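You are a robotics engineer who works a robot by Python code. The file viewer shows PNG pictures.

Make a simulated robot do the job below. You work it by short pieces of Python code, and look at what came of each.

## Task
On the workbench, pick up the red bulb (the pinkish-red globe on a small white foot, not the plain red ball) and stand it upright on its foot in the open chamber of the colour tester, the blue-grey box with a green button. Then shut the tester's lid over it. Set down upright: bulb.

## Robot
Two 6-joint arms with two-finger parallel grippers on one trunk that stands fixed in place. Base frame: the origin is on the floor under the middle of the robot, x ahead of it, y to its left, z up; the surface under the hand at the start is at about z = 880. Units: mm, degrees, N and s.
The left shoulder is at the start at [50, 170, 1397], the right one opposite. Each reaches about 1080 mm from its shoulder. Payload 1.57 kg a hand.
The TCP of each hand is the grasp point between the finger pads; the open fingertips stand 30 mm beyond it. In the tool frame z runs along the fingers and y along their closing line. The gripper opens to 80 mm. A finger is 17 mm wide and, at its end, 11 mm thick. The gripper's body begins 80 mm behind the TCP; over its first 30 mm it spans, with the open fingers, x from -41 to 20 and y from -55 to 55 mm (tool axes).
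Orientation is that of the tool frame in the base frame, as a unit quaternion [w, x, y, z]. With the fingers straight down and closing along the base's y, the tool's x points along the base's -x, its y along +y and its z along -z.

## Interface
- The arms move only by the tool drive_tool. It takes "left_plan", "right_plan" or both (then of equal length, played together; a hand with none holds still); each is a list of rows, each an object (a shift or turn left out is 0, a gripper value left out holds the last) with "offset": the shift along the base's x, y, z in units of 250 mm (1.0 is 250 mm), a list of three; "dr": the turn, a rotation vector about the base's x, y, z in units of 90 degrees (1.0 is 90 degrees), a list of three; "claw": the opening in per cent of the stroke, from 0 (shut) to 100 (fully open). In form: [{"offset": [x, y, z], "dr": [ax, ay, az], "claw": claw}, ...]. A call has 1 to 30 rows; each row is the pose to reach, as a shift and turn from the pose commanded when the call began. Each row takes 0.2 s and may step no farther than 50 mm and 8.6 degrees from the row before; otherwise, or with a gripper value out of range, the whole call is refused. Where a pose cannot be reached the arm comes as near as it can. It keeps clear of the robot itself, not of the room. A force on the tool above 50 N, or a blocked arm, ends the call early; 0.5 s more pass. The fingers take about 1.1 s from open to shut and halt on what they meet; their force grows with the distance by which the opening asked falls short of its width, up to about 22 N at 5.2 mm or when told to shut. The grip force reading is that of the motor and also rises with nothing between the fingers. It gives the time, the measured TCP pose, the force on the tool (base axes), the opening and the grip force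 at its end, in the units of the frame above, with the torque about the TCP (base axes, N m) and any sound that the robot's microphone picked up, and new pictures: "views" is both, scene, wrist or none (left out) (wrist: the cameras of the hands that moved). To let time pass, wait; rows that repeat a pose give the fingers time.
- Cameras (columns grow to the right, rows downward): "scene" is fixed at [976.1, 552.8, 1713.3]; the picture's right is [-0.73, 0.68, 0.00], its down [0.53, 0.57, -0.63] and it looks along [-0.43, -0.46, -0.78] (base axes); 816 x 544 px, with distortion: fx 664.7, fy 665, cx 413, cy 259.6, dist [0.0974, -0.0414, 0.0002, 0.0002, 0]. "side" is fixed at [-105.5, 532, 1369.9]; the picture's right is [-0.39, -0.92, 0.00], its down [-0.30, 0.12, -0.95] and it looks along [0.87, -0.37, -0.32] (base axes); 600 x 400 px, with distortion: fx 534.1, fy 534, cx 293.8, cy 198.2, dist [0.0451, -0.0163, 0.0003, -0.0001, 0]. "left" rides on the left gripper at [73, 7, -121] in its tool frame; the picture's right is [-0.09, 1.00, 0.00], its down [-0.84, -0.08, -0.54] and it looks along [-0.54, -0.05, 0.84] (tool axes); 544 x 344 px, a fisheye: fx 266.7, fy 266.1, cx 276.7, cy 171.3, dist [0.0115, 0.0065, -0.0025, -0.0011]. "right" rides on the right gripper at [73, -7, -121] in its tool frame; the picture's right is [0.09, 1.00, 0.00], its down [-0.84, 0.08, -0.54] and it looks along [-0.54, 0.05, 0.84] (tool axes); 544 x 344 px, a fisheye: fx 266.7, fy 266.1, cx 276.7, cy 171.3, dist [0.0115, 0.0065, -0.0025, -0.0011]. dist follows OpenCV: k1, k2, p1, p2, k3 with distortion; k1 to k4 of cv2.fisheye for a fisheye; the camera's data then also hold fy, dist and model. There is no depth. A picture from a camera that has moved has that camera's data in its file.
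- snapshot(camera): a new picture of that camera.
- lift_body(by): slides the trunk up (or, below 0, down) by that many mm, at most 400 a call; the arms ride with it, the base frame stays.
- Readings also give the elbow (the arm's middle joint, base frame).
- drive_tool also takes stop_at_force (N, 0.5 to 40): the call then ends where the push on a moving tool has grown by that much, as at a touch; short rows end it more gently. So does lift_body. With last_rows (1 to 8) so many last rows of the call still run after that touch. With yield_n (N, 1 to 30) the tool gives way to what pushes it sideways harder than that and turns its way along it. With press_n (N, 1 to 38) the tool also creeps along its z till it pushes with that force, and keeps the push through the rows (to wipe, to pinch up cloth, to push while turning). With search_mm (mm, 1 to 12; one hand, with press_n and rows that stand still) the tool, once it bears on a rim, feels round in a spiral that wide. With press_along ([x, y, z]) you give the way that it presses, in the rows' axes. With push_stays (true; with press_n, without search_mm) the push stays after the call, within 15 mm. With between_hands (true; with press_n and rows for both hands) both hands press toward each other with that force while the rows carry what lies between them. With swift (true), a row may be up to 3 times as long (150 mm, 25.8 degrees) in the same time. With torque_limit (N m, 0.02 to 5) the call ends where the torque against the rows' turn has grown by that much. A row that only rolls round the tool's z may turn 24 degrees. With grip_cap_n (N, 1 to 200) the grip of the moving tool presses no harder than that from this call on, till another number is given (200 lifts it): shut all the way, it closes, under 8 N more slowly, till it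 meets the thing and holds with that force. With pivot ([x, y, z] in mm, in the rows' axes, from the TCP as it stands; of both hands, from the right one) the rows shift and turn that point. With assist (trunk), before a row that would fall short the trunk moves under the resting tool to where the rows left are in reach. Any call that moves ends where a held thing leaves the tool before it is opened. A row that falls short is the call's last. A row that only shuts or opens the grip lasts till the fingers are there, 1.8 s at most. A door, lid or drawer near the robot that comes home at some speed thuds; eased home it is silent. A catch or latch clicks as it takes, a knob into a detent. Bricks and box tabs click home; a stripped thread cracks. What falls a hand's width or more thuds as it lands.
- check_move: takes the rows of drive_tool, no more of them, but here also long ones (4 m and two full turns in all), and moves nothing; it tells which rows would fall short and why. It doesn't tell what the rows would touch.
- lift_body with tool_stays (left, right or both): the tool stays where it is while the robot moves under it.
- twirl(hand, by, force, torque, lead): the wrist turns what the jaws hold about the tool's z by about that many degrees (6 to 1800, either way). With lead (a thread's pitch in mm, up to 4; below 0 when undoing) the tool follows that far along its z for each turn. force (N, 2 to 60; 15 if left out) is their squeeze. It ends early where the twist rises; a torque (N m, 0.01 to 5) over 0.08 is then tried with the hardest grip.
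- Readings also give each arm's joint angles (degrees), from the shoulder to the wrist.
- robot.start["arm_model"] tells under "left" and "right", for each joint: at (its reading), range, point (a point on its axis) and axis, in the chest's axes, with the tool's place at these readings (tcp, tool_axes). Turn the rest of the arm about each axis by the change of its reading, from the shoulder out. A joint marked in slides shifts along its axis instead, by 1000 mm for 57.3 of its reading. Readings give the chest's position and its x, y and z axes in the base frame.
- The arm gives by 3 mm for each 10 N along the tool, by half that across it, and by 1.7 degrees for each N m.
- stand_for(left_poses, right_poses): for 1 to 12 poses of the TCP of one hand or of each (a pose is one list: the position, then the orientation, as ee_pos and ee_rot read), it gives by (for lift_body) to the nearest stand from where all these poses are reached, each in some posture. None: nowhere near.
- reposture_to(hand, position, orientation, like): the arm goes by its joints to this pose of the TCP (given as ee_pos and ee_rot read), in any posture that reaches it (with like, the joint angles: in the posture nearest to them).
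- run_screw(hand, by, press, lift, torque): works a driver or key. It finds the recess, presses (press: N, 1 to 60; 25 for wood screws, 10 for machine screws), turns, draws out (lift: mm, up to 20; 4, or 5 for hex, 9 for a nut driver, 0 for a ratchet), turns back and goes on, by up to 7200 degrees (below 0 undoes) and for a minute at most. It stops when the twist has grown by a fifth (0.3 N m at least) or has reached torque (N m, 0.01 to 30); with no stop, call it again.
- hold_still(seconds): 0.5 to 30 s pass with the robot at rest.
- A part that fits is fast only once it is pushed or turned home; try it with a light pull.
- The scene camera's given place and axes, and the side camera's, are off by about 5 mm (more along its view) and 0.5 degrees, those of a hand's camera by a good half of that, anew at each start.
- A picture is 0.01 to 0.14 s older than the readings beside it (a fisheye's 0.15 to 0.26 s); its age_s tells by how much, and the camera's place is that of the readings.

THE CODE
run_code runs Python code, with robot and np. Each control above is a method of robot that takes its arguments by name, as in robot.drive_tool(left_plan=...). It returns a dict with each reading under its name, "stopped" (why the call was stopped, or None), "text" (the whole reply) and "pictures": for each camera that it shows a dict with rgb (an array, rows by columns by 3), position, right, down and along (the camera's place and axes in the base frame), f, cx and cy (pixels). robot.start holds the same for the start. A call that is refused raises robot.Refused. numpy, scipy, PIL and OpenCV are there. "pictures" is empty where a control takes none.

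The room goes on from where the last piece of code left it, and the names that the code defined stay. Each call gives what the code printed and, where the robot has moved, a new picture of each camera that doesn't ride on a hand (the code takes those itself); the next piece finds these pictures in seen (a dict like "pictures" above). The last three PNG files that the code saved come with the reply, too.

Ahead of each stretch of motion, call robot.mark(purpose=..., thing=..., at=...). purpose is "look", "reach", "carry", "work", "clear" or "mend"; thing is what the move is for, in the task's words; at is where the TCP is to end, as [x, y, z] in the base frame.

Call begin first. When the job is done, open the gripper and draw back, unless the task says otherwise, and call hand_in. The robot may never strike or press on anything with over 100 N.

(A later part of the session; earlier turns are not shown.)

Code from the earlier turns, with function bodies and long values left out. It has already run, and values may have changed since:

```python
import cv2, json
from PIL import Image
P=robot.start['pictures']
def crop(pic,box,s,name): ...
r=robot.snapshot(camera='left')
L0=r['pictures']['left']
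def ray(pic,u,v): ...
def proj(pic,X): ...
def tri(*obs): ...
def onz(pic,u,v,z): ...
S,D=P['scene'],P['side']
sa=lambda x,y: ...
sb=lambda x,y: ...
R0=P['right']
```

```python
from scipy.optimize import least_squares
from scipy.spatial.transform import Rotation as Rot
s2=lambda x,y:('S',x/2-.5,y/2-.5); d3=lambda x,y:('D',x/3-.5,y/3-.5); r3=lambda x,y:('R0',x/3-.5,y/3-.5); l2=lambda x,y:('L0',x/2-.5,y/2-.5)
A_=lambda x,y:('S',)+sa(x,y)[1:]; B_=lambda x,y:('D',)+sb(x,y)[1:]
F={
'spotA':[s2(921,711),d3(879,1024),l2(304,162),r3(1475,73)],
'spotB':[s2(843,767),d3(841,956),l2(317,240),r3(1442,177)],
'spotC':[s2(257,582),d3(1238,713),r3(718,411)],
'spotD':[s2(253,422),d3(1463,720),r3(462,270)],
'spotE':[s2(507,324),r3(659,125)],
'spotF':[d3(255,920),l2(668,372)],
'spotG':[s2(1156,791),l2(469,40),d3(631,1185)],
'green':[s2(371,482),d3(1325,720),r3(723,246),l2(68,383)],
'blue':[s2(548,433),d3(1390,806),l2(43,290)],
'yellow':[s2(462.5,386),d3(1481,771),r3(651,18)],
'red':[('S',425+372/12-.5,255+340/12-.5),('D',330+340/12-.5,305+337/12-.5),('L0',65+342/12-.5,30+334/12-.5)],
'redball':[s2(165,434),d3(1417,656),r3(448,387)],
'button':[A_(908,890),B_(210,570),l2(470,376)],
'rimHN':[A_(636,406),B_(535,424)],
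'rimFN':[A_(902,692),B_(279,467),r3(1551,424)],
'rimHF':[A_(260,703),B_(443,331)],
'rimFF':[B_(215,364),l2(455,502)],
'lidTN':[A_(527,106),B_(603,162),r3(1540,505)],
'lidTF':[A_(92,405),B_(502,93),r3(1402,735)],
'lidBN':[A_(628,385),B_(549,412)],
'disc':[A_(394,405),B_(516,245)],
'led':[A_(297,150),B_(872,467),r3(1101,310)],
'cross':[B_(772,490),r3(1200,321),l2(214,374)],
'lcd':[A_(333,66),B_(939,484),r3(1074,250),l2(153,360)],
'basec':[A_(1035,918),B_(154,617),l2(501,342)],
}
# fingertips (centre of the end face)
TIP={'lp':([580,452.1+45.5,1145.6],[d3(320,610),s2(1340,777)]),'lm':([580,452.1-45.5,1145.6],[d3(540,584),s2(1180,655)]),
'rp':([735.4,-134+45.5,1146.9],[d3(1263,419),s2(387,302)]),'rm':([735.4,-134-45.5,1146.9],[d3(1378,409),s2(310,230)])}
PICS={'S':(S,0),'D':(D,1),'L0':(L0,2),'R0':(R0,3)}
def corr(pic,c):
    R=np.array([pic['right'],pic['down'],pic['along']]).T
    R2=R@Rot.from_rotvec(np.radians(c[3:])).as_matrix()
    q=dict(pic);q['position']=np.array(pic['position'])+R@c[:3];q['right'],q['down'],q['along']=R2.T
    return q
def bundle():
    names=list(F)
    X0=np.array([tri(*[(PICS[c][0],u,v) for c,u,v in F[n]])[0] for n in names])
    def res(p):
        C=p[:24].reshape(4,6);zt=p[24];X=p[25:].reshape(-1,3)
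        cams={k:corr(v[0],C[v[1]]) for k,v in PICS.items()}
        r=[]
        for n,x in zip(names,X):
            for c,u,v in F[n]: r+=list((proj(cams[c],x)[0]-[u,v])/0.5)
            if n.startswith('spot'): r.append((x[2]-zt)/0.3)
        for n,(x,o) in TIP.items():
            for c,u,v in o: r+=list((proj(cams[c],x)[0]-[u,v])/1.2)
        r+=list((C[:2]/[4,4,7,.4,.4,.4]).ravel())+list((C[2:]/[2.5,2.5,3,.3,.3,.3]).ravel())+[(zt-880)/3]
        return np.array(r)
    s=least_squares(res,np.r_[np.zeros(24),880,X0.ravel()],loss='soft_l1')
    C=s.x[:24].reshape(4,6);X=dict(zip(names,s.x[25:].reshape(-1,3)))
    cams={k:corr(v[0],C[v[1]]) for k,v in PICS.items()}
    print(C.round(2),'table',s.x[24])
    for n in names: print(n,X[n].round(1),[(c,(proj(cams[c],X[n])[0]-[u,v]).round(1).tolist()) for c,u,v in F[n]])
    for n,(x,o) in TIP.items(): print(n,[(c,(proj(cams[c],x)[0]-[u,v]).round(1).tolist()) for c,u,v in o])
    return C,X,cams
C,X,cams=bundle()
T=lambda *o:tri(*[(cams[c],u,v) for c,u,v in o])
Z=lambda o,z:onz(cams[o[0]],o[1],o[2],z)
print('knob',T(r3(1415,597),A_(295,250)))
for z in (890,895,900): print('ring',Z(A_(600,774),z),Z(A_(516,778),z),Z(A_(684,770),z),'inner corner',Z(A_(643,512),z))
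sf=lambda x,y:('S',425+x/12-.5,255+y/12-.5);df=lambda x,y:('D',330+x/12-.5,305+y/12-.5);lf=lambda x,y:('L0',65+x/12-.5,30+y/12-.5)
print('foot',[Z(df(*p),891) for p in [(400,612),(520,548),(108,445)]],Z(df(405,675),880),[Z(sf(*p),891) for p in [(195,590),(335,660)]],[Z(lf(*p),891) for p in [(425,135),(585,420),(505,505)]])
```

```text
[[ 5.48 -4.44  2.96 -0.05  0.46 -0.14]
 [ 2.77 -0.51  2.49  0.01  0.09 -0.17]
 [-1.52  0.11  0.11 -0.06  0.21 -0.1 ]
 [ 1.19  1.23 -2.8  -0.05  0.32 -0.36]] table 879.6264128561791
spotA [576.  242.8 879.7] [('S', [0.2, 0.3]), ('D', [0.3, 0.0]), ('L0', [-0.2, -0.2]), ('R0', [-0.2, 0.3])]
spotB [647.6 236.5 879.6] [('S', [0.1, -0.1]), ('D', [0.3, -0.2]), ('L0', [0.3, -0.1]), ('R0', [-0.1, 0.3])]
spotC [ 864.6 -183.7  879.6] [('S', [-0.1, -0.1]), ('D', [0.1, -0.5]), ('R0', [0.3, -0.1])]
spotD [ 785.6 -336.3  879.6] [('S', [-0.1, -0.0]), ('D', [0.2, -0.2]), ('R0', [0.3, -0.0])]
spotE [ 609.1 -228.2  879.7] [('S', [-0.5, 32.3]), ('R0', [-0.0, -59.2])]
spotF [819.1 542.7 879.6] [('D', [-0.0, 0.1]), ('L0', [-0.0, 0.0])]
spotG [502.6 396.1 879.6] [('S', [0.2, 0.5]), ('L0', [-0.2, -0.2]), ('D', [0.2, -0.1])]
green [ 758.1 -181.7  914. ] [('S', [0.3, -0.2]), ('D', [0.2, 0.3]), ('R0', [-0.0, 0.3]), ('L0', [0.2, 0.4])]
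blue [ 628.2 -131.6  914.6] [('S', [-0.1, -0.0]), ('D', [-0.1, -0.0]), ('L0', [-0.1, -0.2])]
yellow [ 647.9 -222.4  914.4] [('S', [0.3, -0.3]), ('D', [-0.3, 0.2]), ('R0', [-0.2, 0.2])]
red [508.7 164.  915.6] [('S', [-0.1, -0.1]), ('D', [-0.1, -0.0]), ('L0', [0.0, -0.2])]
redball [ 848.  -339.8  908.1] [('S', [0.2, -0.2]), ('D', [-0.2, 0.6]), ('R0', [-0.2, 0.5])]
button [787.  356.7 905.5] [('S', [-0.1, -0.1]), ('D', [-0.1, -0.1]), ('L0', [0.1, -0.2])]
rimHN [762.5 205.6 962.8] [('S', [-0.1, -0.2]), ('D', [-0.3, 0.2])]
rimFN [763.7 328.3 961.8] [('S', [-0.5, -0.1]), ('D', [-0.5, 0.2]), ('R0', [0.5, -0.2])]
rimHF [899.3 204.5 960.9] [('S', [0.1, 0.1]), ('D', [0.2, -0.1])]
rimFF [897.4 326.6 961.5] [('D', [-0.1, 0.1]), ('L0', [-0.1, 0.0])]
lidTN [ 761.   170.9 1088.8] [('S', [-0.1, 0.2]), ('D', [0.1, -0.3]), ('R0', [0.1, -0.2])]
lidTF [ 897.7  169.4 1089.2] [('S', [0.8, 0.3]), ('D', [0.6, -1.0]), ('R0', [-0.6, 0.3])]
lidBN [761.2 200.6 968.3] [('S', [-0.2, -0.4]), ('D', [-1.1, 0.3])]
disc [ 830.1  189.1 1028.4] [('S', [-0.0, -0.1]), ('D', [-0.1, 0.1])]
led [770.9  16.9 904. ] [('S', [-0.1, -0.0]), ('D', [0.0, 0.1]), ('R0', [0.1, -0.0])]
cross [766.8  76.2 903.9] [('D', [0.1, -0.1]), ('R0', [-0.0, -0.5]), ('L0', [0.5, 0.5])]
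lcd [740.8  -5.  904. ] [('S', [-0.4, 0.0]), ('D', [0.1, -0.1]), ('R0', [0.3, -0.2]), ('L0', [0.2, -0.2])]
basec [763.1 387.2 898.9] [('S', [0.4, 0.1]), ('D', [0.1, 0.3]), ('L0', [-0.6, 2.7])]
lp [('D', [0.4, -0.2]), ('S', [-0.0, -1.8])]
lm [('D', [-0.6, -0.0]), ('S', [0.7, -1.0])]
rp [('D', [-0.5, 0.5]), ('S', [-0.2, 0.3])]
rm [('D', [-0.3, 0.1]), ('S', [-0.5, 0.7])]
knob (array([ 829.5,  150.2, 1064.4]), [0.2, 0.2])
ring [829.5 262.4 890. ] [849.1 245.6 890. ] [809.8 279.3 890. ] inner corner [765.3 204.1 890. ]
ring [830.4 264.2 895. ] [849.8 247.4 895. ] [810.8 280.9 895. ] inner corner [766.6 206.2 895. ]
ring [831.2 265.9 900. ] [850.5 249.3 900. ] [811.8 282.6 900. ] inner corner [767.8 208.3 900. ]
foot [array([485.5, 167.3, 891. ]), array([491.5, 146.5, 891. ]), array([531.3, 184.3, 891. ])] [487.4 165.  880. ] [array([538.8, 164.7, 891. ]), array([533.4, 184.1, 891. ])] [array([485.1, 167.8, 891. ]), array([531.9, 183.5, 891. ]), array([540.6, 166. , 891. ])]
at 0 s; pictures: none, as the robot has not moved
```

```python
del F['spotE']; F['basec']=F['basec'][:2]
F['knob']=[r3(1415,597),A_(295,250)]
C,X,cams=bundle()
print('hinge',T(A_(560,450),B_(522,397)),T(A_(337,625),B_(467,343)))
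crop(R0,(420,100,530,260),7,'a.png')
crop(D,(235,150,305,260),10,'b.png')
def q2R(q): return Rot.from_quat([q[1],q[2],q[3],q[0]])
RD=q2R([0,0,1,0])
def row(p0,Ra,p,Rb,claw=None):
    d={'offset':((np.array(p)-p0)/250).tolist(),'dr':((Rb*Ra.inv()).as_rotvec(degrees=True)/90).tolist()}
    if claw is not None: d['claw']=float(claw)
    return d
def ease(n,a=0.3):
    t=np.arange(1,n+1)/n; v=1/(1-a)
    return np.where(t<a,v*t*t/(2*a),np.where(t>1-a,1-v*(1-t)**2/(2*a),v*(t-a/2)))
def wrist_rows(p0,Ra,wxy,Rb,n,claw=None,via=None):
    p0=np.array(p0,float); w0=p0-220*Ra.apply([0,0,1]); w1=np.array([wxy[0],wxy[1],w0[2]])
    wm=(w0+w1)/2 if via is None else np.array([via[0],via[1],w0[2]])
    rv=(Rb*Ra.inv()).as_rotvec(); rows=[]
    for s in ease(n):
        R=Rot.from_rotvec(rv*s)*Ra; p=(1-s)**2*w0+2*s*(1-s)*wm+s*s*w1+220*R.apply([0,0,1])
        rows.append(row(p0,Ra,p,R,claw))
    return rows,p
Rlid=lambda th:Rot.from_euler('x',th,degrees=True)*Rot.from_euler('z',-90,degrees=True)*RD
st=robot.start
lrows,lp=wrist_rows(st['left_ee_pos'],RD,X['red'][:2],RD,18)
rrows,rp=wrist_rows(st['right_ee_pos'],RD,[745,-134],Rlid(55),18,claw=60)
print(lp,rp)
print(robot.check_move(left_plan=lrows,right_plan=rrows)['text'])
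def pose(p,R):
    q=R.as_quat(); return [float(v) for v in p]+[float(q[3]),float(q[0]),float(q[1]),float(q[2])]
wz=989+240*np.cos(np.radians(28)); ps=[]
for y,z in [(150,1064),(203,1077),(280,1047),(313,989)]:
    th=np.degrees(np.arccos((wz-z)/240)); R=Rlid(th); ps.append(pose(np.array([830,y,z])-20*R.apply([0,0,1]),R)); print(th)
print(robot.stand_for(right_poses=ps)['text'])
```

```text
[[ 3.37 -3.15  2.54  0.05  0.61 -0.18]
 [ 3.09 -0.55  2.38  0.01  0.07 -0.18]
 [-1.01 -0.23 -0.14 -0.01  0.18 -0.16]
 [ 0.83  0.94 -2.21 -0.03  0.42 -0.32]] table 880.002153937125
spotA [575.4 243.  880.1] [('S', [0.2, 0.4]), ('D', [0.2, 0.1]), ('L0', [-0.2, -0.1]), ('R0', [-0.2, 0.2])]
spotB [647.1 236.6 880. ] [('S', [0.2, -0.1]), ('D', [0.3, -0.2]), ('L0', [0.3, 0.0]), ('R0', [-0.0, 0.2])]
spotC [ 863.8 -183.   879.9] [('S', [-0.1, -0.1]), ('D', [0.1, -0.5]), ('R0', [0.3, -0.1])]
spotD [ 784.9 -335.4  880. ] [('S', [-0.1, 0.1]), ('D', [0.2, -0.1]), ('R0', [0.1, -0.2])]
spotF [817.9 542.8 880. ] [('D', [-0.0, 0.2]), ('L0', [-0.1, 0.1])]
spotG [501.9 396.2 880. ] [('S', [0.1, 0.4]), ('L0', [-0.3, -0.1]), ('D', [0.1, -0.1])]
green [ 757.5 -181.1  914.5] [('S', [0.3, -0.1]), ('D', [0.2, 0.2]), ('R0', [-0.0, 0.3]), ('L0', [0.2, 0.4])]
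blue [ 627.6 -131.1  915.3] [('S', [-0.1, 0.1]), ('D', [-0.1, -0.1]), ('L0', [-0.1, -0.3])]
yellow [ 647.5 -221.7  915. ] [('S', [0.2, -0.1]), ('D', [-0.3, 0.1]), ('R0', [-0.2, 0.0])]
red [508.1 164.3 916.1] [('S', [-0.1, -0.0]), ('D', [-0.1, -0.0]), ('L0', [0.0, -0.2])]
redball [ 847.1 -338.5  908.9] [('S', [0.3, -0.2]), ('D', [-0.3, 0.6]), ('R0', [-0.3, 0.5])]
button [786.7 356.8 905.4] [('S', [-0.0, -0.0]), ('D', [-0.1, 0.0]), ('L0', [0.0, -0.0])]
rimHN [762.3 205.7 962.9] [('S', [-0.1, -0.2]), ('D', [-0.3, 0.2])]
rimFN [763.5 328.3 961.9] [('S', [-0.5, -0.1]), ('D', [-0.5, 0.2]), ('R0', [0.4, -0.2])]
rimHF [899.1 204.6 961. ] [('S', [0.1, 0.1]), ('D', [0.3, -0.1])]
rimFF [895.9 327.2 962. ] [('D', [-0.2, 0.1]), ('L0', [-0.2, 0.0])]
lidTN [ 761.   170.8 1088.7] [('S', [-0.0, 0.2]), ('D', [0.2, -0.2]), ('R0', [0.1, -0.1])]
lidTF [ 897.7  169.5 1089. ] [('S', [1.0, 0.3]), ('D', [0.7, -0.9]), ('R0', [-0.7, 0.3])]
lidBN [761.  200.7 968.4] [('S', [-0.2, -0.4]), ('D', [-1.1, 0.3])]
disc [ 830.1  189.1 1028.4] [('S', [-0.0, -0.1]), ('D', [-0.1, 0.1])]
led [770.5  17.1 904.3] [('S', [-0.2, 0.0]), ('D', [0.1, 0.1]), ('R0', [0.2, -0.1])]
cross [766.5  76.4 904.1] [('D', [0.2, -0.1]), ('R0', [-0.0, -0.4]), ('L0', [0.4, 0.5])]
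lcd [740.3  -4.7 904.3] [('S', [-0.5, 0.0]), ('D', [0.1, -0.1]), ('R0', [0.3, -0.2]), ('L0', [0.1, -0.2])]
basec [763.2 387.1 899.5] [('S', [0.1, 0.1]), ('D', [0.2, -0.1])]
knob [ 829.4  150.3 1064.4] [('R0', [0.0, -0.0]), ('S', [-0.1, 0.0])]
lp [('D', [0.4, -0.2]), ('S', [-0.0, -2.0])]
lm [('D', [-0.7, 0.0]), ('S', [0.8, -1.1])]
rp [('D', [-0.5, 0.6]), ('S', [-0.2, 0.3])]
rm [('D', [-0.3, 0.1]), ('S', [-0.6, 0.7])]
hinge (array([789.2, 202.2, 965.5]), [0.6, 0.6]) (array([870.4, 201.7, 964.1]), [0.0, 0.0])
[ 508.13137607  164.27076277 1175.6       ] [ 745.           46.21344974 1270.713184  ]
every row is in reach
55.21855633557313
58.916887631110015
50.11259861404863
27.999999999999982
by: None
at 0 s; pictures: scene, side, a.png, b.png
```

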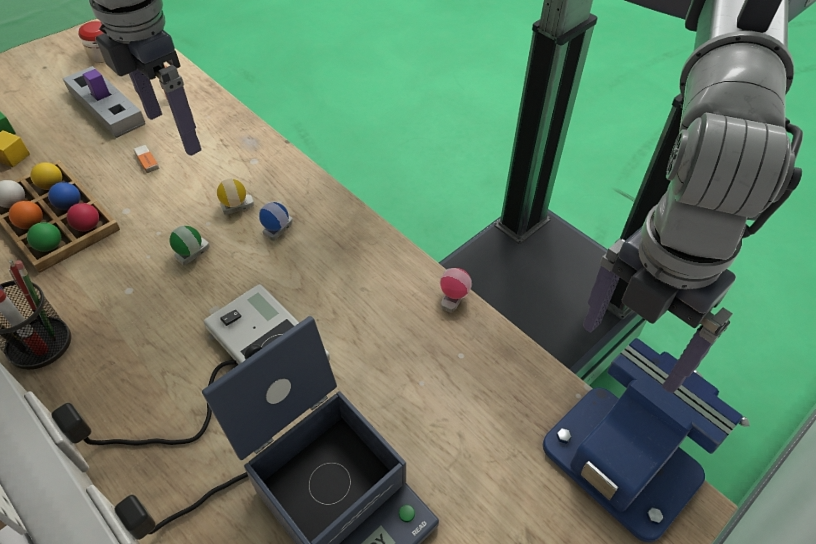

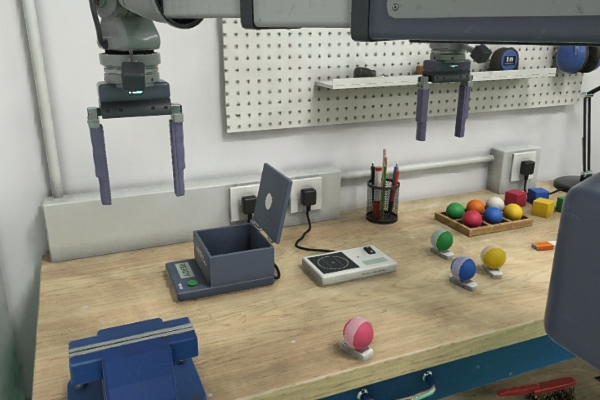

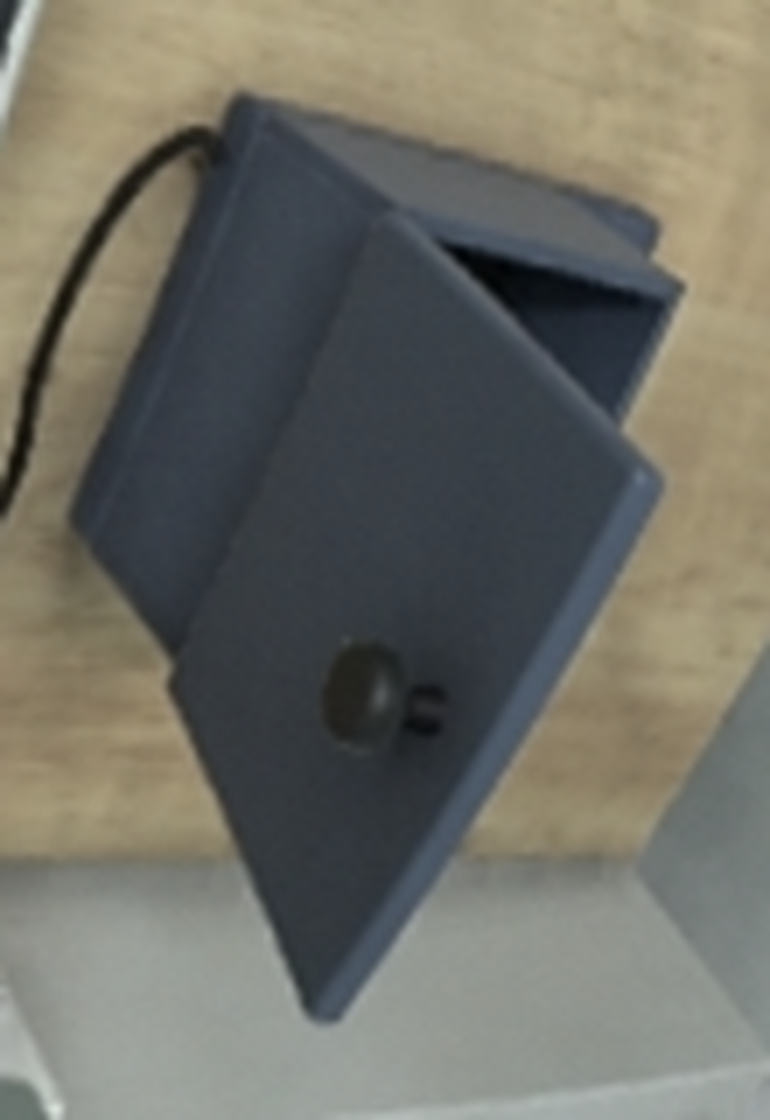

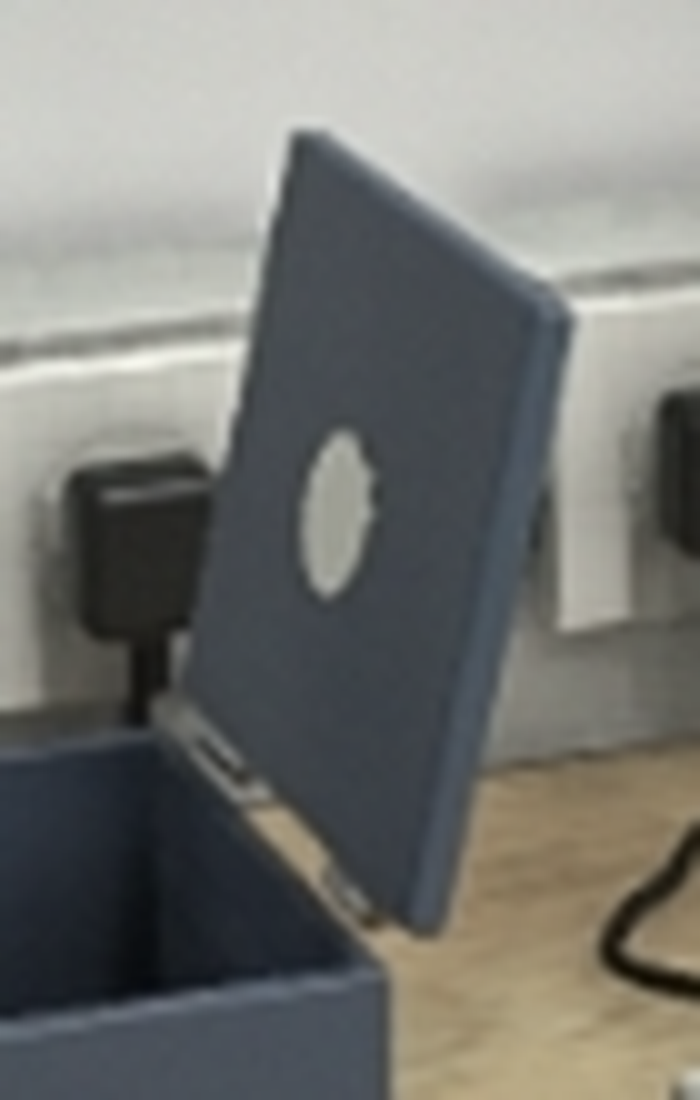

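```python
p0=np.array(st['right_ee_pos']); dz=p0[2]+220-wz
rows=[row(p0,RD,rp,Rlid(55))]
for q in ps: rows.append(row(p0,RD,np.array(q[:3])+[0,0,dz],q2R(q[3:])))
print(robot.check_move(right_plan=rows)['text'])
print(robot.stand_for(right_poses=[[q[0],q[1],q[2]+dz]+q[3:] for q in ps])['text'])
print(robot.stand_for(right_poses=[[q[0],q[1],q[2]+dz-200]+q[3:] for q in ps])['text'])
pl=np.array(st['left_ee_pos'])
print(robot.check_move(left_plan=lrows+[row(pl,RD,[680,250,pl[2]],RD),row(pl,RD,[831,266,pl[2]],RD)],right_plan=rrows+rrows[-1:]*2)['text'])
```

```text
right hand would fall short: row 1, 2, 3, 4, 5 (row 1: the arm can't take that pose from this posture; short by 201.0 mm and 101.0 degrees; another posture of the arm reaches the last pose; with assist the robot looks for a place from which the rows are in reach)
by: None
by: None
left hand would fall short: row 20 (row 20: the arm can't take that pose from this posture; short by 66.0 mm and 0.0 degrees; another posture of the arm reaches the last pose; with assist the robot looks for a place from which the rows are in reach)
at 0 s; pictures: scene, side
```

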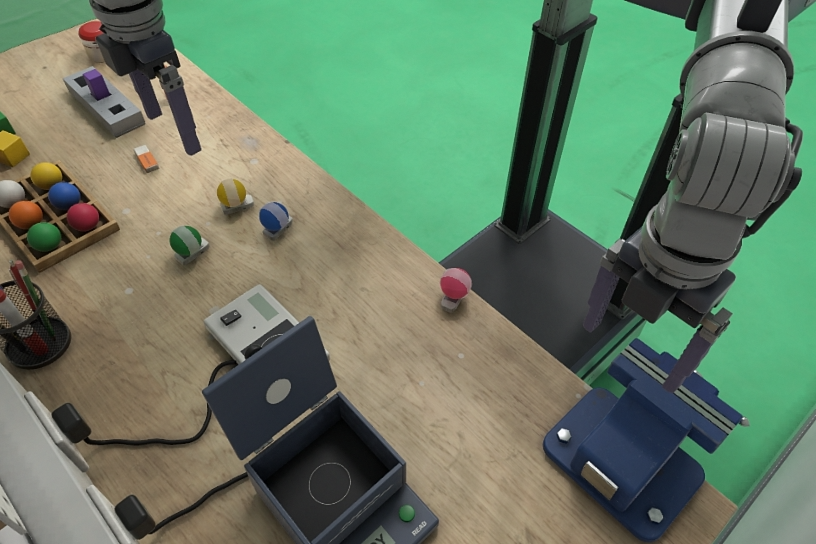

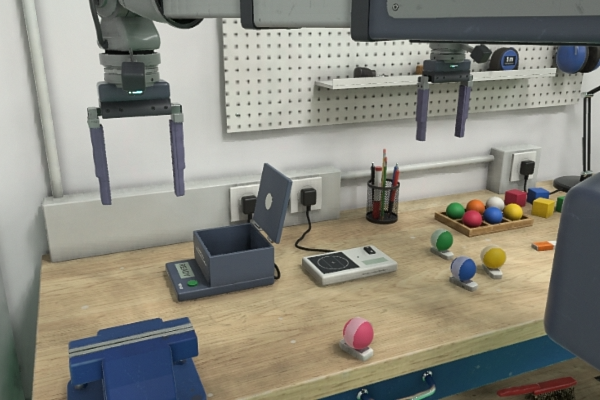

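```python
for ddz in (0,-1,1,-3,3):
    print(ddz,robot.check_move(left_plan=[row(pl,RD,[508,164,pl[2]],RD),row(pl,RD,[680,250,pl[2]],RD),row(pl,RD,[831,266,pl[2]+ddz],RD)])['text'])
ex=[row(pl,RD,[508+(831-508)*s,164+102*min(1,1.6*s),pl[2]],RD) for s in np.linspace(0,1,13)[1:]]
print(robot.check_move(left_plan=lrows+ex,right_plan=rrows+rrows[-1:]*12)['text'])
H=np.array([202,964.5]); k0=np.array([150.3,1064.4])-H
rows=list(rrows)
for a in np.linspace(0,104,12):
    c,s=np.cos(np.radians(-a)),np.sin(np.radians(-a)); y,z=H+np.array([[c,-s],[s,c]])@k0
    th=np.degrees(np.arccos((wz-z)/240)); R=Rlid(th); rows.append(row(p0,RD,np.array([830,y,z+dz])-20*R.apply([0,0,1]),R))
r=robot.check_move(right_plan=rows);print(r)
```

```text
0 every row is in reach
-1 every row is in reach
1 left hand would fall short: row 3 (row 3: the arm can't take that pose from this posture; short by 19.0 mm and 0.0 degrees; another posture of the arm reaches the last pose; with assist the robot looks for a place from which the rows are in reach)
-3 every row is in reach
3 left hand would fall short: row 3 (row 3: the arm can't take that pose from this posture; short by 57.0 mm and 0.0 degrees; no clear posture reaches the last pose from here; with assist the robot looks for a place from which the rows are in reach)
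left hand would fall short: row 25, 26 (row 25: the arm can't take that pose from this posture; short by 10.0 mm and 0.0 degrees; another posture of the arm reaches the last pose; with assist the robot looks for a place from which the rows are in reach)
{'stopped': None, 'text': 'every row is in reach', 'every row is in reach': '', 'pictures': {}}
at 0 s; pictures: scene, side
```

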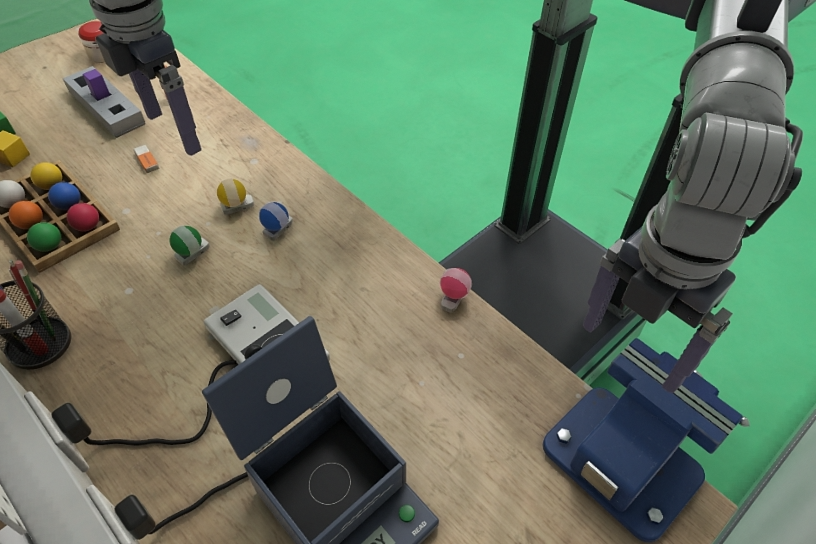

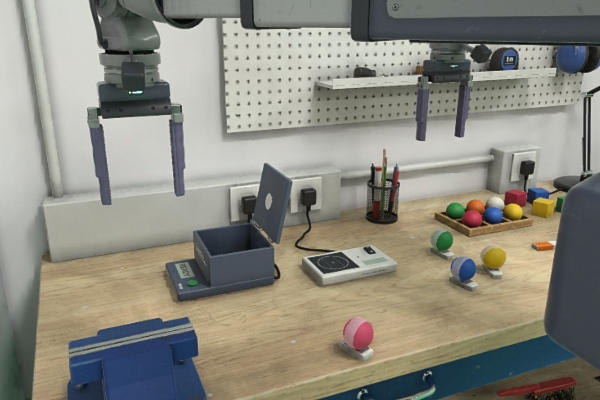

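```python
for ddz in (-0.5,-1,-2,-3,-4,-6):
    ex=[row(pl,RD,[508+(831-508)*s,164+102*min(1,1.6*s),pl[2]+ddz],RD) for s in np.linspace(0,1,13)[1:]]
    print(ddz,robot.check_move(left_plan=lrows+ex,right_plan=rrows+rrows[-1:]*12)['text'],'|',robot.check_move(left_plan=lrows+ex)['text'])
```

```text
-0.5 every row is in reach | every row is in reach
-1 every row is in reach | every row is in reach
-2 every row is in reach | every row is in reach
-3 left hand would fall short: row 20 (row 20: the arm can't take that pose from this posture; short by 10.0 mm and 0.0 degrees; no clear posture reaches the last pose from here; with assist the robot looks for a place from which the rows are in reach) | left hand would fall short: row 20 (row 20: the arm can't take that pose from this posture; short by 10.0 mm and 0.0 degrees; no clear posture reaches the last pose from here; with assist the robot looks for a place from which the rows are in reach)
-4 left hand would fall short: row 19, 20, 28, 29 (row 19: the arm can't take that pose from this posture; short by 11.0 mm and 0.0 degrees; no clear posture reaches the last pose from here; with assist the robot looks for a place from which the rows are in reach) | left hand would fall short: row 19, 20, 28, 29 (row 19: the arm can't take that pose from this posture; short by 11.0 mm and 0.0 degrees; no clear posture reaches the last pose from here; with assist the robot looks for a place from which the rows are in reach)
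-6 left hand would fall short: row 19, 20, 21, 22, 23, 24, 27, 28, 29, 30 (row 19: the arm can't take that pose from this posture; short by 17.0 mm and 0.0 degrees; no clear posture reaches the last pose from here; with assist the robot looks for a place from which the rows are in reach) | left hand would fall short: row 19, 20, 21, 22, 23, 24, 27, 28, 29, 30 (row 19: the arm can't take that pose from this posture; short by 17.0 mm and 0.0 degrees; no clear posture reaches the last pose from here; with assist the robot looks for a place from which the rows are in reach)
at 0 s; pictures: scene, side
```

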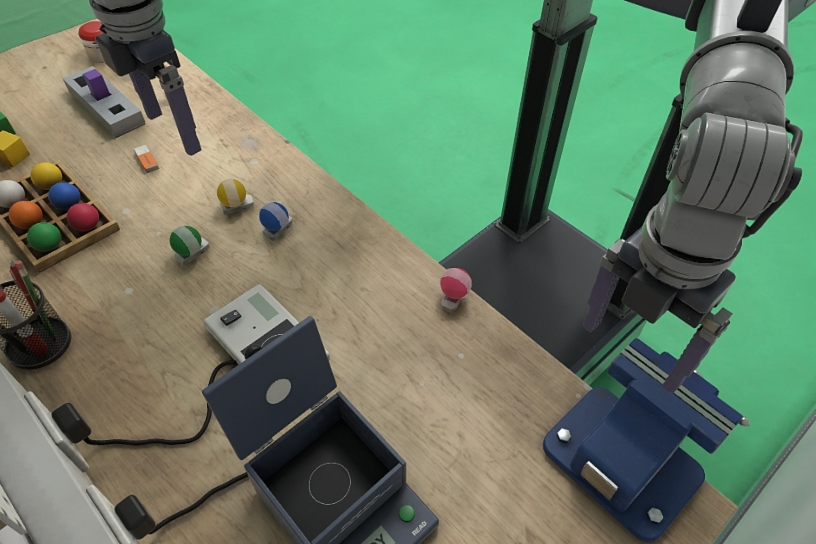

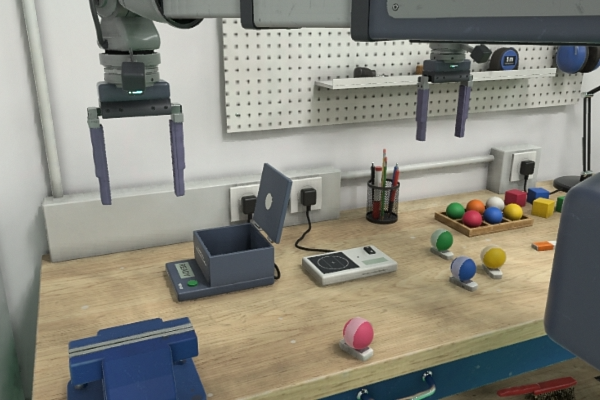

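```python
def show(r):
    print(r['text'])
for i,rw in enumerate(lrows): rw['offset'][2]-=min(1,(i+1)/4)*1.2/250
print(robot.check_move(left_plan=lrows,right_plan=rrows)['text'])
robot.mark(purpose='reach',thing='red bulb',at=[508,164,922])
r=robot.drive_tool(left_plan=lrows,right_plan=rrows,views='wrist');show(r)
L1,R1=r['pictures']['left'],r['pictures']['right']
crop(L1,(0,0,544,344),3,'a.png');crop(R1,(0,0,544,344),3,'b.png')
st=r
```

```text
every row is in reach
t: 4.5
left_ee_pos: [511.3, 181.8, 1175.5]
left_ee_rot: [0.0, 0.0, 1.0, 0.0]
left_ft_force: [-0.5, -0.8, 0.4]
left_moment: [-0.02, -0.01, 0.03]
left_gripper_width: 80.0
left_finger_force: 0.1
left_joint angles: [1.5, 0.0, 1.7, 1.7, 0.0, -90.0, -1.5]
left_elbow: [411.6, 179.5, 1396.4]
left hand out of reach, approached as far as the arm can: row 16 (row 16: the arm can't take that pose from this posture; short by 10.0 mm and 0.0 degrees)
right_ee_pos: [739.2, 42.6, 1266.0]
right_ee_rot: [-0.322, 0.613, 0.648, 0.319]
right_ft_force: [-0.7, 0.0, -0.4]
right_moment: [-0.01, 0.0, 0.02]
right_gripper_width: 47.6
right_finger_force: 0.1
right_joint angles: [-2.9, 0.0, 7.7, 9.3, 53.8, -89.1, 89.2]
right_elbow: [643.4, -138.8, 1396.5]
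left joints allow a turn about the tool's z of: [170.0, -170.0]
right joints allow a turn about the tool's z of: [80.0, -260.0]
trunk travel left (down, up): [-902.0, 68.0]
chest position: [1.0, -0.5, 1395.6]
chest axes: [[1.0, 0.0, -0.0004], [0.0, 1.0, -0.0001], [0.0004, 0.0001, 1.0]]
at 4 s; pictures: scene, side, a.png, b.png
```

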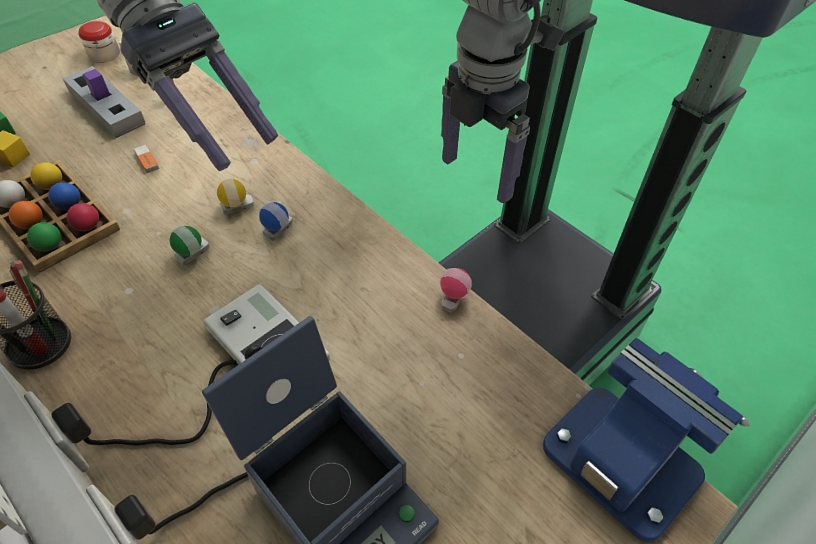

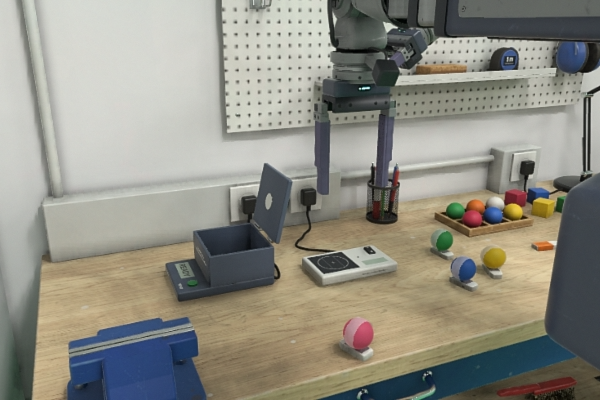

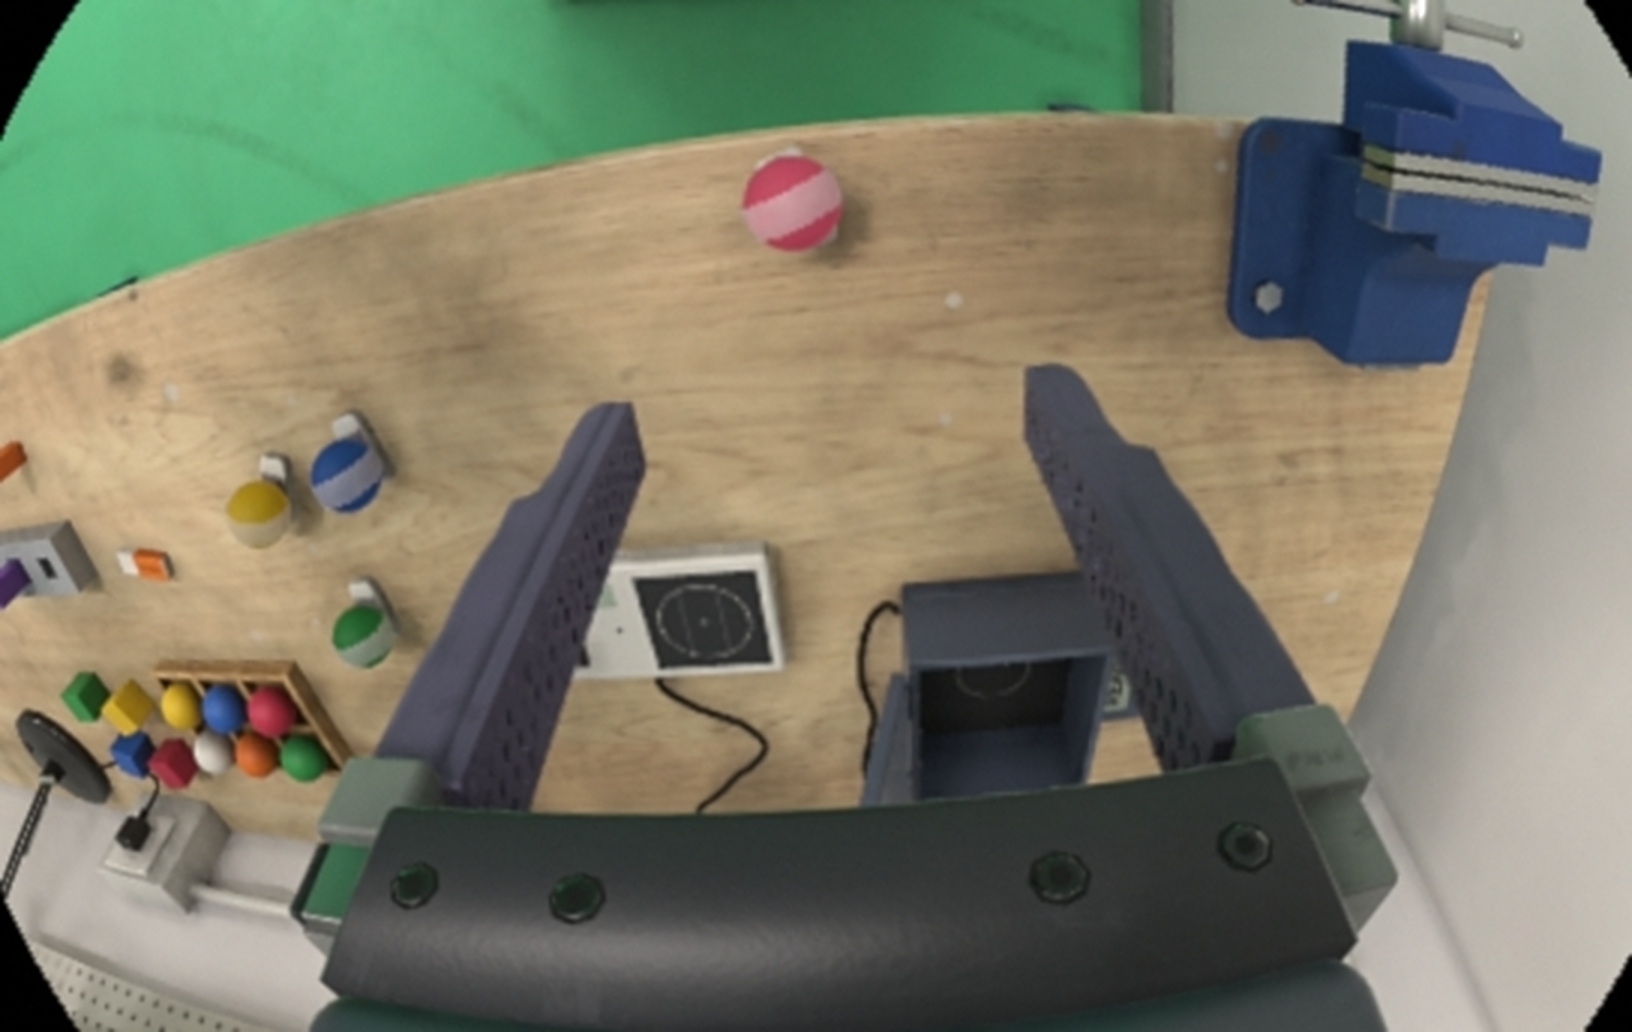

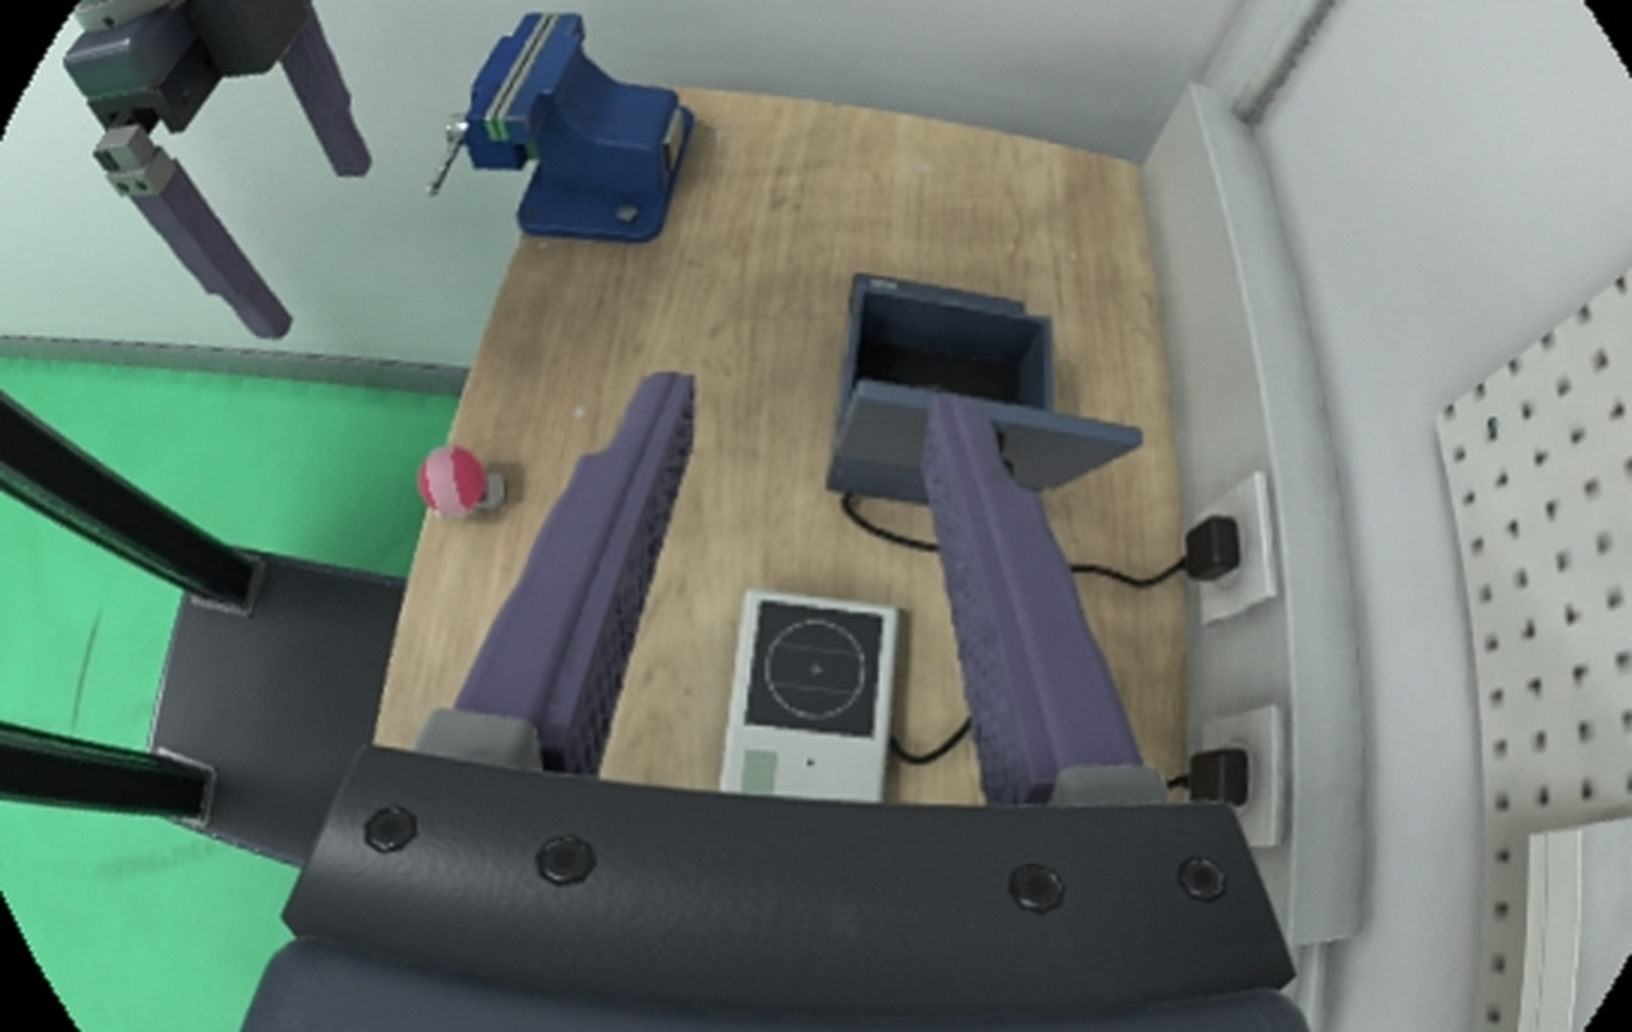

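```python
PICS['L1']=(L1,2);PICS['R1']=(R1,3)
o3=lambda c,x,y:(c,x/3-.5,y/3-.5)
for n,p in {'red':(793,202),'spotA':(953,300),'spotB':(945,419),'spotG':(1221,166),'spotF':(1332,597),'blue':(346,475),'yellow':(258,513),'green':(363,636),'redball':(270,711),'cross':(703,622),'led':(619,630),'spotC':(256,636)}.items():
    if n!='spotC': F[n].append(o3('L1',*p))
for n,p in {'red':(452,481),'spotA':(579,412),'spotF':(924,167),'cross':(815,669),'led':(810,762),'lidTF':(1141,431),'rimFF':(1051,318),'basec':(856,274)}.items(): F[n].append(o3('R1',*p))
C,X,cams=bundle()
pl=np.array(st['left_ee_pos'])
for ddz in (-2,-1.5,-1,-.5,0,.5,1,1.5,2,3):
    rows=[row(pl,RD,[pl[0]+(X['red'][0]-pl[0])*s,pl[1]+(X['red'][1]-pl[1])*s,pl[2]+ddz],RD) for s in (0.5,1)]
    rows+=[row(pl,RD,[508+(831-508)*s,164+102*min(1,1.6*s),pl[2]+ddz],RD) for s in ease(25)]
    print(ddz,robot.check_move(left_plan=rows)['text'][:110])
```

```text
[[ 1.39 -2.41  0.85  0.09  0.81 -0.12]
 [ 2.43  0.2  -0.61  0.07  0.08 -0.06]
 [ 1.1   2.02 -0.73  0.09  0.15  0.05]
 [ 0.94  0.47 -2.62  0.02  0.47 -0.18]] table 880.118607794678
spotA [574.7 244.4 880.2] [('S', [0.4, 0.3]), ('D', [0.2, 0.0]), ('L0', [-0.6, -0.7]), ('R0', [-0.3, 0.1]), ('L1', [0.1, 0.5]), ('R1', [0.3, 0.1])]
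spotB [646.9 237.9 880.1] [('S', [0.2, -0.0]), ('D', [0.2, -0.3]), ('L0', [-0.1, -0.4]), ('R0', [-0.2, 0.2]), ('L1', [0.2, 0.2])]
spotC [ 862.7 -182.4  880.1] [('S', [-0.1, -0.1]), ('D', [0.1, -0.4]), ('R0', [0.3, -0.1])]
spotD [ 783.3 -334.5  880.1] [('S', [-0.1, 0.2]), ('D', [0.1, -0.2]), ('R0', [0.1, -0.2])]
spotF [818.9 544.6 880.2] [('D', [-0.1, 0.3]), ('L0', [-0.0, -0.4]), ('L1', [-0.2, 0.1]), ('R1', [0.6, 0.1])]
spotG [501.5 398.1 880.1] [('S', [0.3, 0.4]), ('L0', [-0.8, -0.9]), ('D', [-0.0, -0.2]), ('L1', [-0.2, 0.5])]
green [ 756.4 -180.6  914.6] [('S', [0.2, -0.2]), ('D', [0.2, 0.2]), ('R0', [-0.1, 0.2]), ('L0', [-0.0, 0.3]), ('L1', [0.4, -0.1])]
blue [ 626.2 -130.7  915. ] [('S', [-0.2, -0.0]), ('D', [0.1, -0.1]), ('L0', [-0.4, -0.5]), ('L1', [0.6, 0.1])]
yellow [ 646.  -221.2  914.9] [('S', [0.1, -0.1]), ('D', [-0.3, 0.0]), ('R0', [-0.4, -0.2]), ('L1', [0.7, 0.1])]
red [507.1 165.4 915.6] [('S', [-0.1, 0.0]), ('D', [-0.1, 0.2]), ('L0', [-0.2, -0.8]), ('L1', [-0.2, 0.6]), ('R1', [0.0, -0.4])]
redball [ 845.3 -338.2  908.8] [('S', [0.3, -0.3]), ('D', [-0.1, 0.6]), ('R0', [-0.5, 0.4]), ('L1', [0.9, 0.1])]
button [787.2 358.  906. ] [('S', [-0.0, 0.1]), ('D', [-0.1, -0.2]), ('L0', [-0.2, -0.3])]
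rimHN [762.3 206.5 963.1] [('S', [-0.1, -0.2]), ('D', [-0.3, 0.2])]
rimFN [763.7 329.3 962.2] [('S', [-0.3, -0.1]), ('D', [-0.4, 0.2]), ('R0', [0.2, -0.1])]
rimHF [899.3 205.3 961.5] [('S', [0.1, 0.1]), ('D', [0.3, -0.1])]
rimFF [900.2 327.6 961.1] [('D', [-0.4, 0.1]), ('L0', [-0.1, 0.5]), ('R1', [-0.5, 0.3])]
lidTN [ 760.9  171.4 1089. ] [('S', [0.1, 0.1]), ('D', [0.1, -0.2]), ('R0', [-0.1, -0.0])]
lidTF [ 897.3  170.8 1089.6] [('S', [2.0, 0.3]), ('D', [0.3, -0.8]), ('R0', [-0.1, 0.3]), ('R1', [0.1, 0.6])]
lidBN [761.  201.4 968.6] [('S', [-0.2, -0.4]), ('D', [-1.1, 0.3])]
disc [ 830.2  189.7 1028.8] [('S', [-0.0, -0.1]), ('D', [-0.2, 0.1])]
led [769.4  17.7 904.3] [('S', [0.0, -0.1]), ('D', [0.2, 0.2]), ('R0', [0.1, -0.3]), ('L1', [0.4, 0.3]), ('R1', [0.4, 0.1])]
cross [765.9  76.7 904.2] [('D', [0.3, -0.1]), ('R0', [-0.2, -0.5]), ('L0', [-0.0, 0.3]), ('L1', [0.5, -0.0]), ('R1', [0.2, -0.2])]
lcd [739.7  -3.9 904.3] [('S', [-0.5, 0.1]), ('D', [0.1, -0.1]), ('R0', [0.3, -0.2]), ('L0', [-0.1, -0.3])]
basec [763.7 388.1 899.6] [('S', [-0.0, 0.2]), ('D', [0.3, -0.1]), ('R1', [-0.3, -0.2])]
knob [ 829.4  150.8 1064.6] [('R0', [-0.0, 0.0]), ('S', [0.0, -0.0])]
lp [('D', [1.6, 0.1]), ('S', [-1.1, -3.1])]
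lm [('D', [0.2, 0.2]), ('S', [-0.1, -1.8])]
rp [('D', [-0.8, 0.6]), ('S', [-0.8, 0.5])]
rm [('D', [-0.7, 0.1]), ('S', [-1.3, 0.9])]
-2 left hand would fall short: row 16, 17, 18 (row 16: the arm can't take that pose from this posture; short by 1
-1.5 left hand would fall short: row 14, 16, 17, 18, 19, 21, 25, 26 (row 14: the arm can't take that pose from this
-1 left hand would fall short: row 14, 15, 16, 17, 18, 19, 21, 23, 24, 25, 26, 27 (row 14: the arm can't take tha
-0.5 left hand would fall short: row 13, 14, 15, 16, 17, 18, 19, 20, 21, 22, 23, 24, 25, 26, 27 (row 13: the arm ca
0 left hand would fall short: row 12, 13, 14, 15, 16, 17, 18, 19, 20, 21, 22, 23, 24, 25, 26, 27 (row 12: the ar
0.5 left hand would fall short: row 2, 4, 8, 10, 12, 13, 14, 15, 16, 17, 18, 19, 20, 21, 22, 23, 24, 25, 26, 27 (r
1 left hand would fall short: row 1, 2, 3, 4, 5, 6, 7, 8, 9, 10, 11, 12, 13, 14, 15, 16, 17, 18, 19, 20, 21, 22,
1.5 left hand would fall short: row 1, 2, 3, 4, 5, 6, 7, 8, 9, 10, 11, 12, 13, 14, 15, 16, 17, 18, 19, 20, 21, 22,
2 left hand would fall short: row 1, 2, 3, 4, 5, 6, 7, 8, 9, 10, 11, 12, 13, 14, 15, 16, 17, 18, 19, 20, 21, 22,
3 left hand would fall short: row 1, 2, 3, 4, 5, 6, 7, 8, 9, 10, 11, 12, 13, 14, 15, 16, 17, 18, 19, 20, 21, 22,
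at 4 s; pictures: scene, side
```

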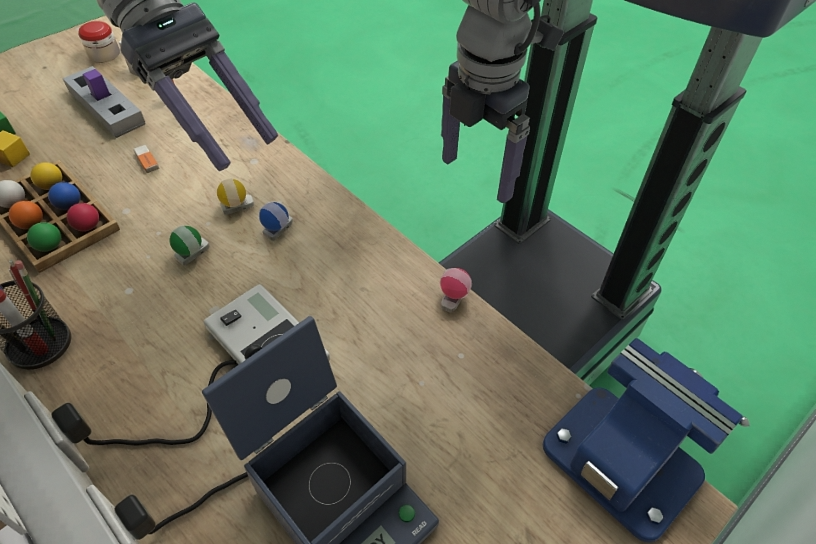

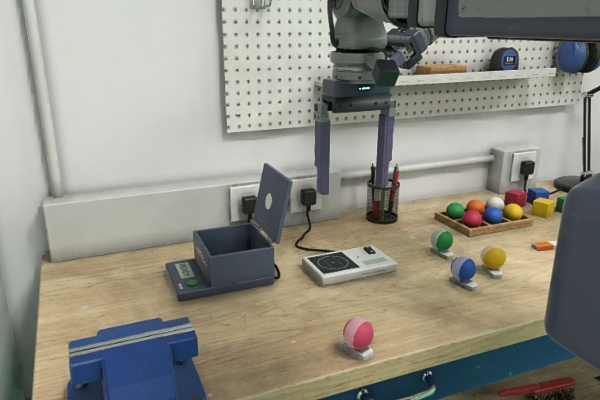

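```python
zs=np.arange(-6,1.6,0.5)
print(zs)
for tgt in [(507,165),(600,210),(700,255),(831,266)]:
    out=''
    for ddz in zs:
        n=max(2,int(np.hypot(tgt[0]-pl[0],tgt[1]-pl[1])/15))
        rows=[row(pl,RD,[pl[0]+(tgt[0]-pl[0])*s,pl[1]+(tgt[1]-pl[1])*s,pl[2]-1.5+(ddz+1.5)*min(1,s*n/(n-1))],RD) for s in np.arange(1,n+1)/n]
        t=robot.check_move(left_plan=rows)['text']
        out+=' ok' if t.startswith('every') else '  %d'%min(9,t.split('(')[0].count(',')+1)
    print(tgt,out)
```

```text
[-6.  -5.5 -5.  -4.5 -4.  -3.5 -3.  -2.5 -2.  -1.5 -1.  -0.5  0.   0.5
  1.   1.5]
(507, 165)   2  2  2  1 ok ok ok ok ok ok ok ok ok  1  2  2
(600, 210)   3  3  2  2  2 ok ok ok ok ok ok ok ok ok  1  2
(700, 255)   5  4  1 ok ok ok ok ok ok ok ok ok  1  2  4  5
(831, 266)   1 ok ok ok ok ok ok ok  1  4  7  9  9  9  9  9
at 4 s; pictures: scene, side
```

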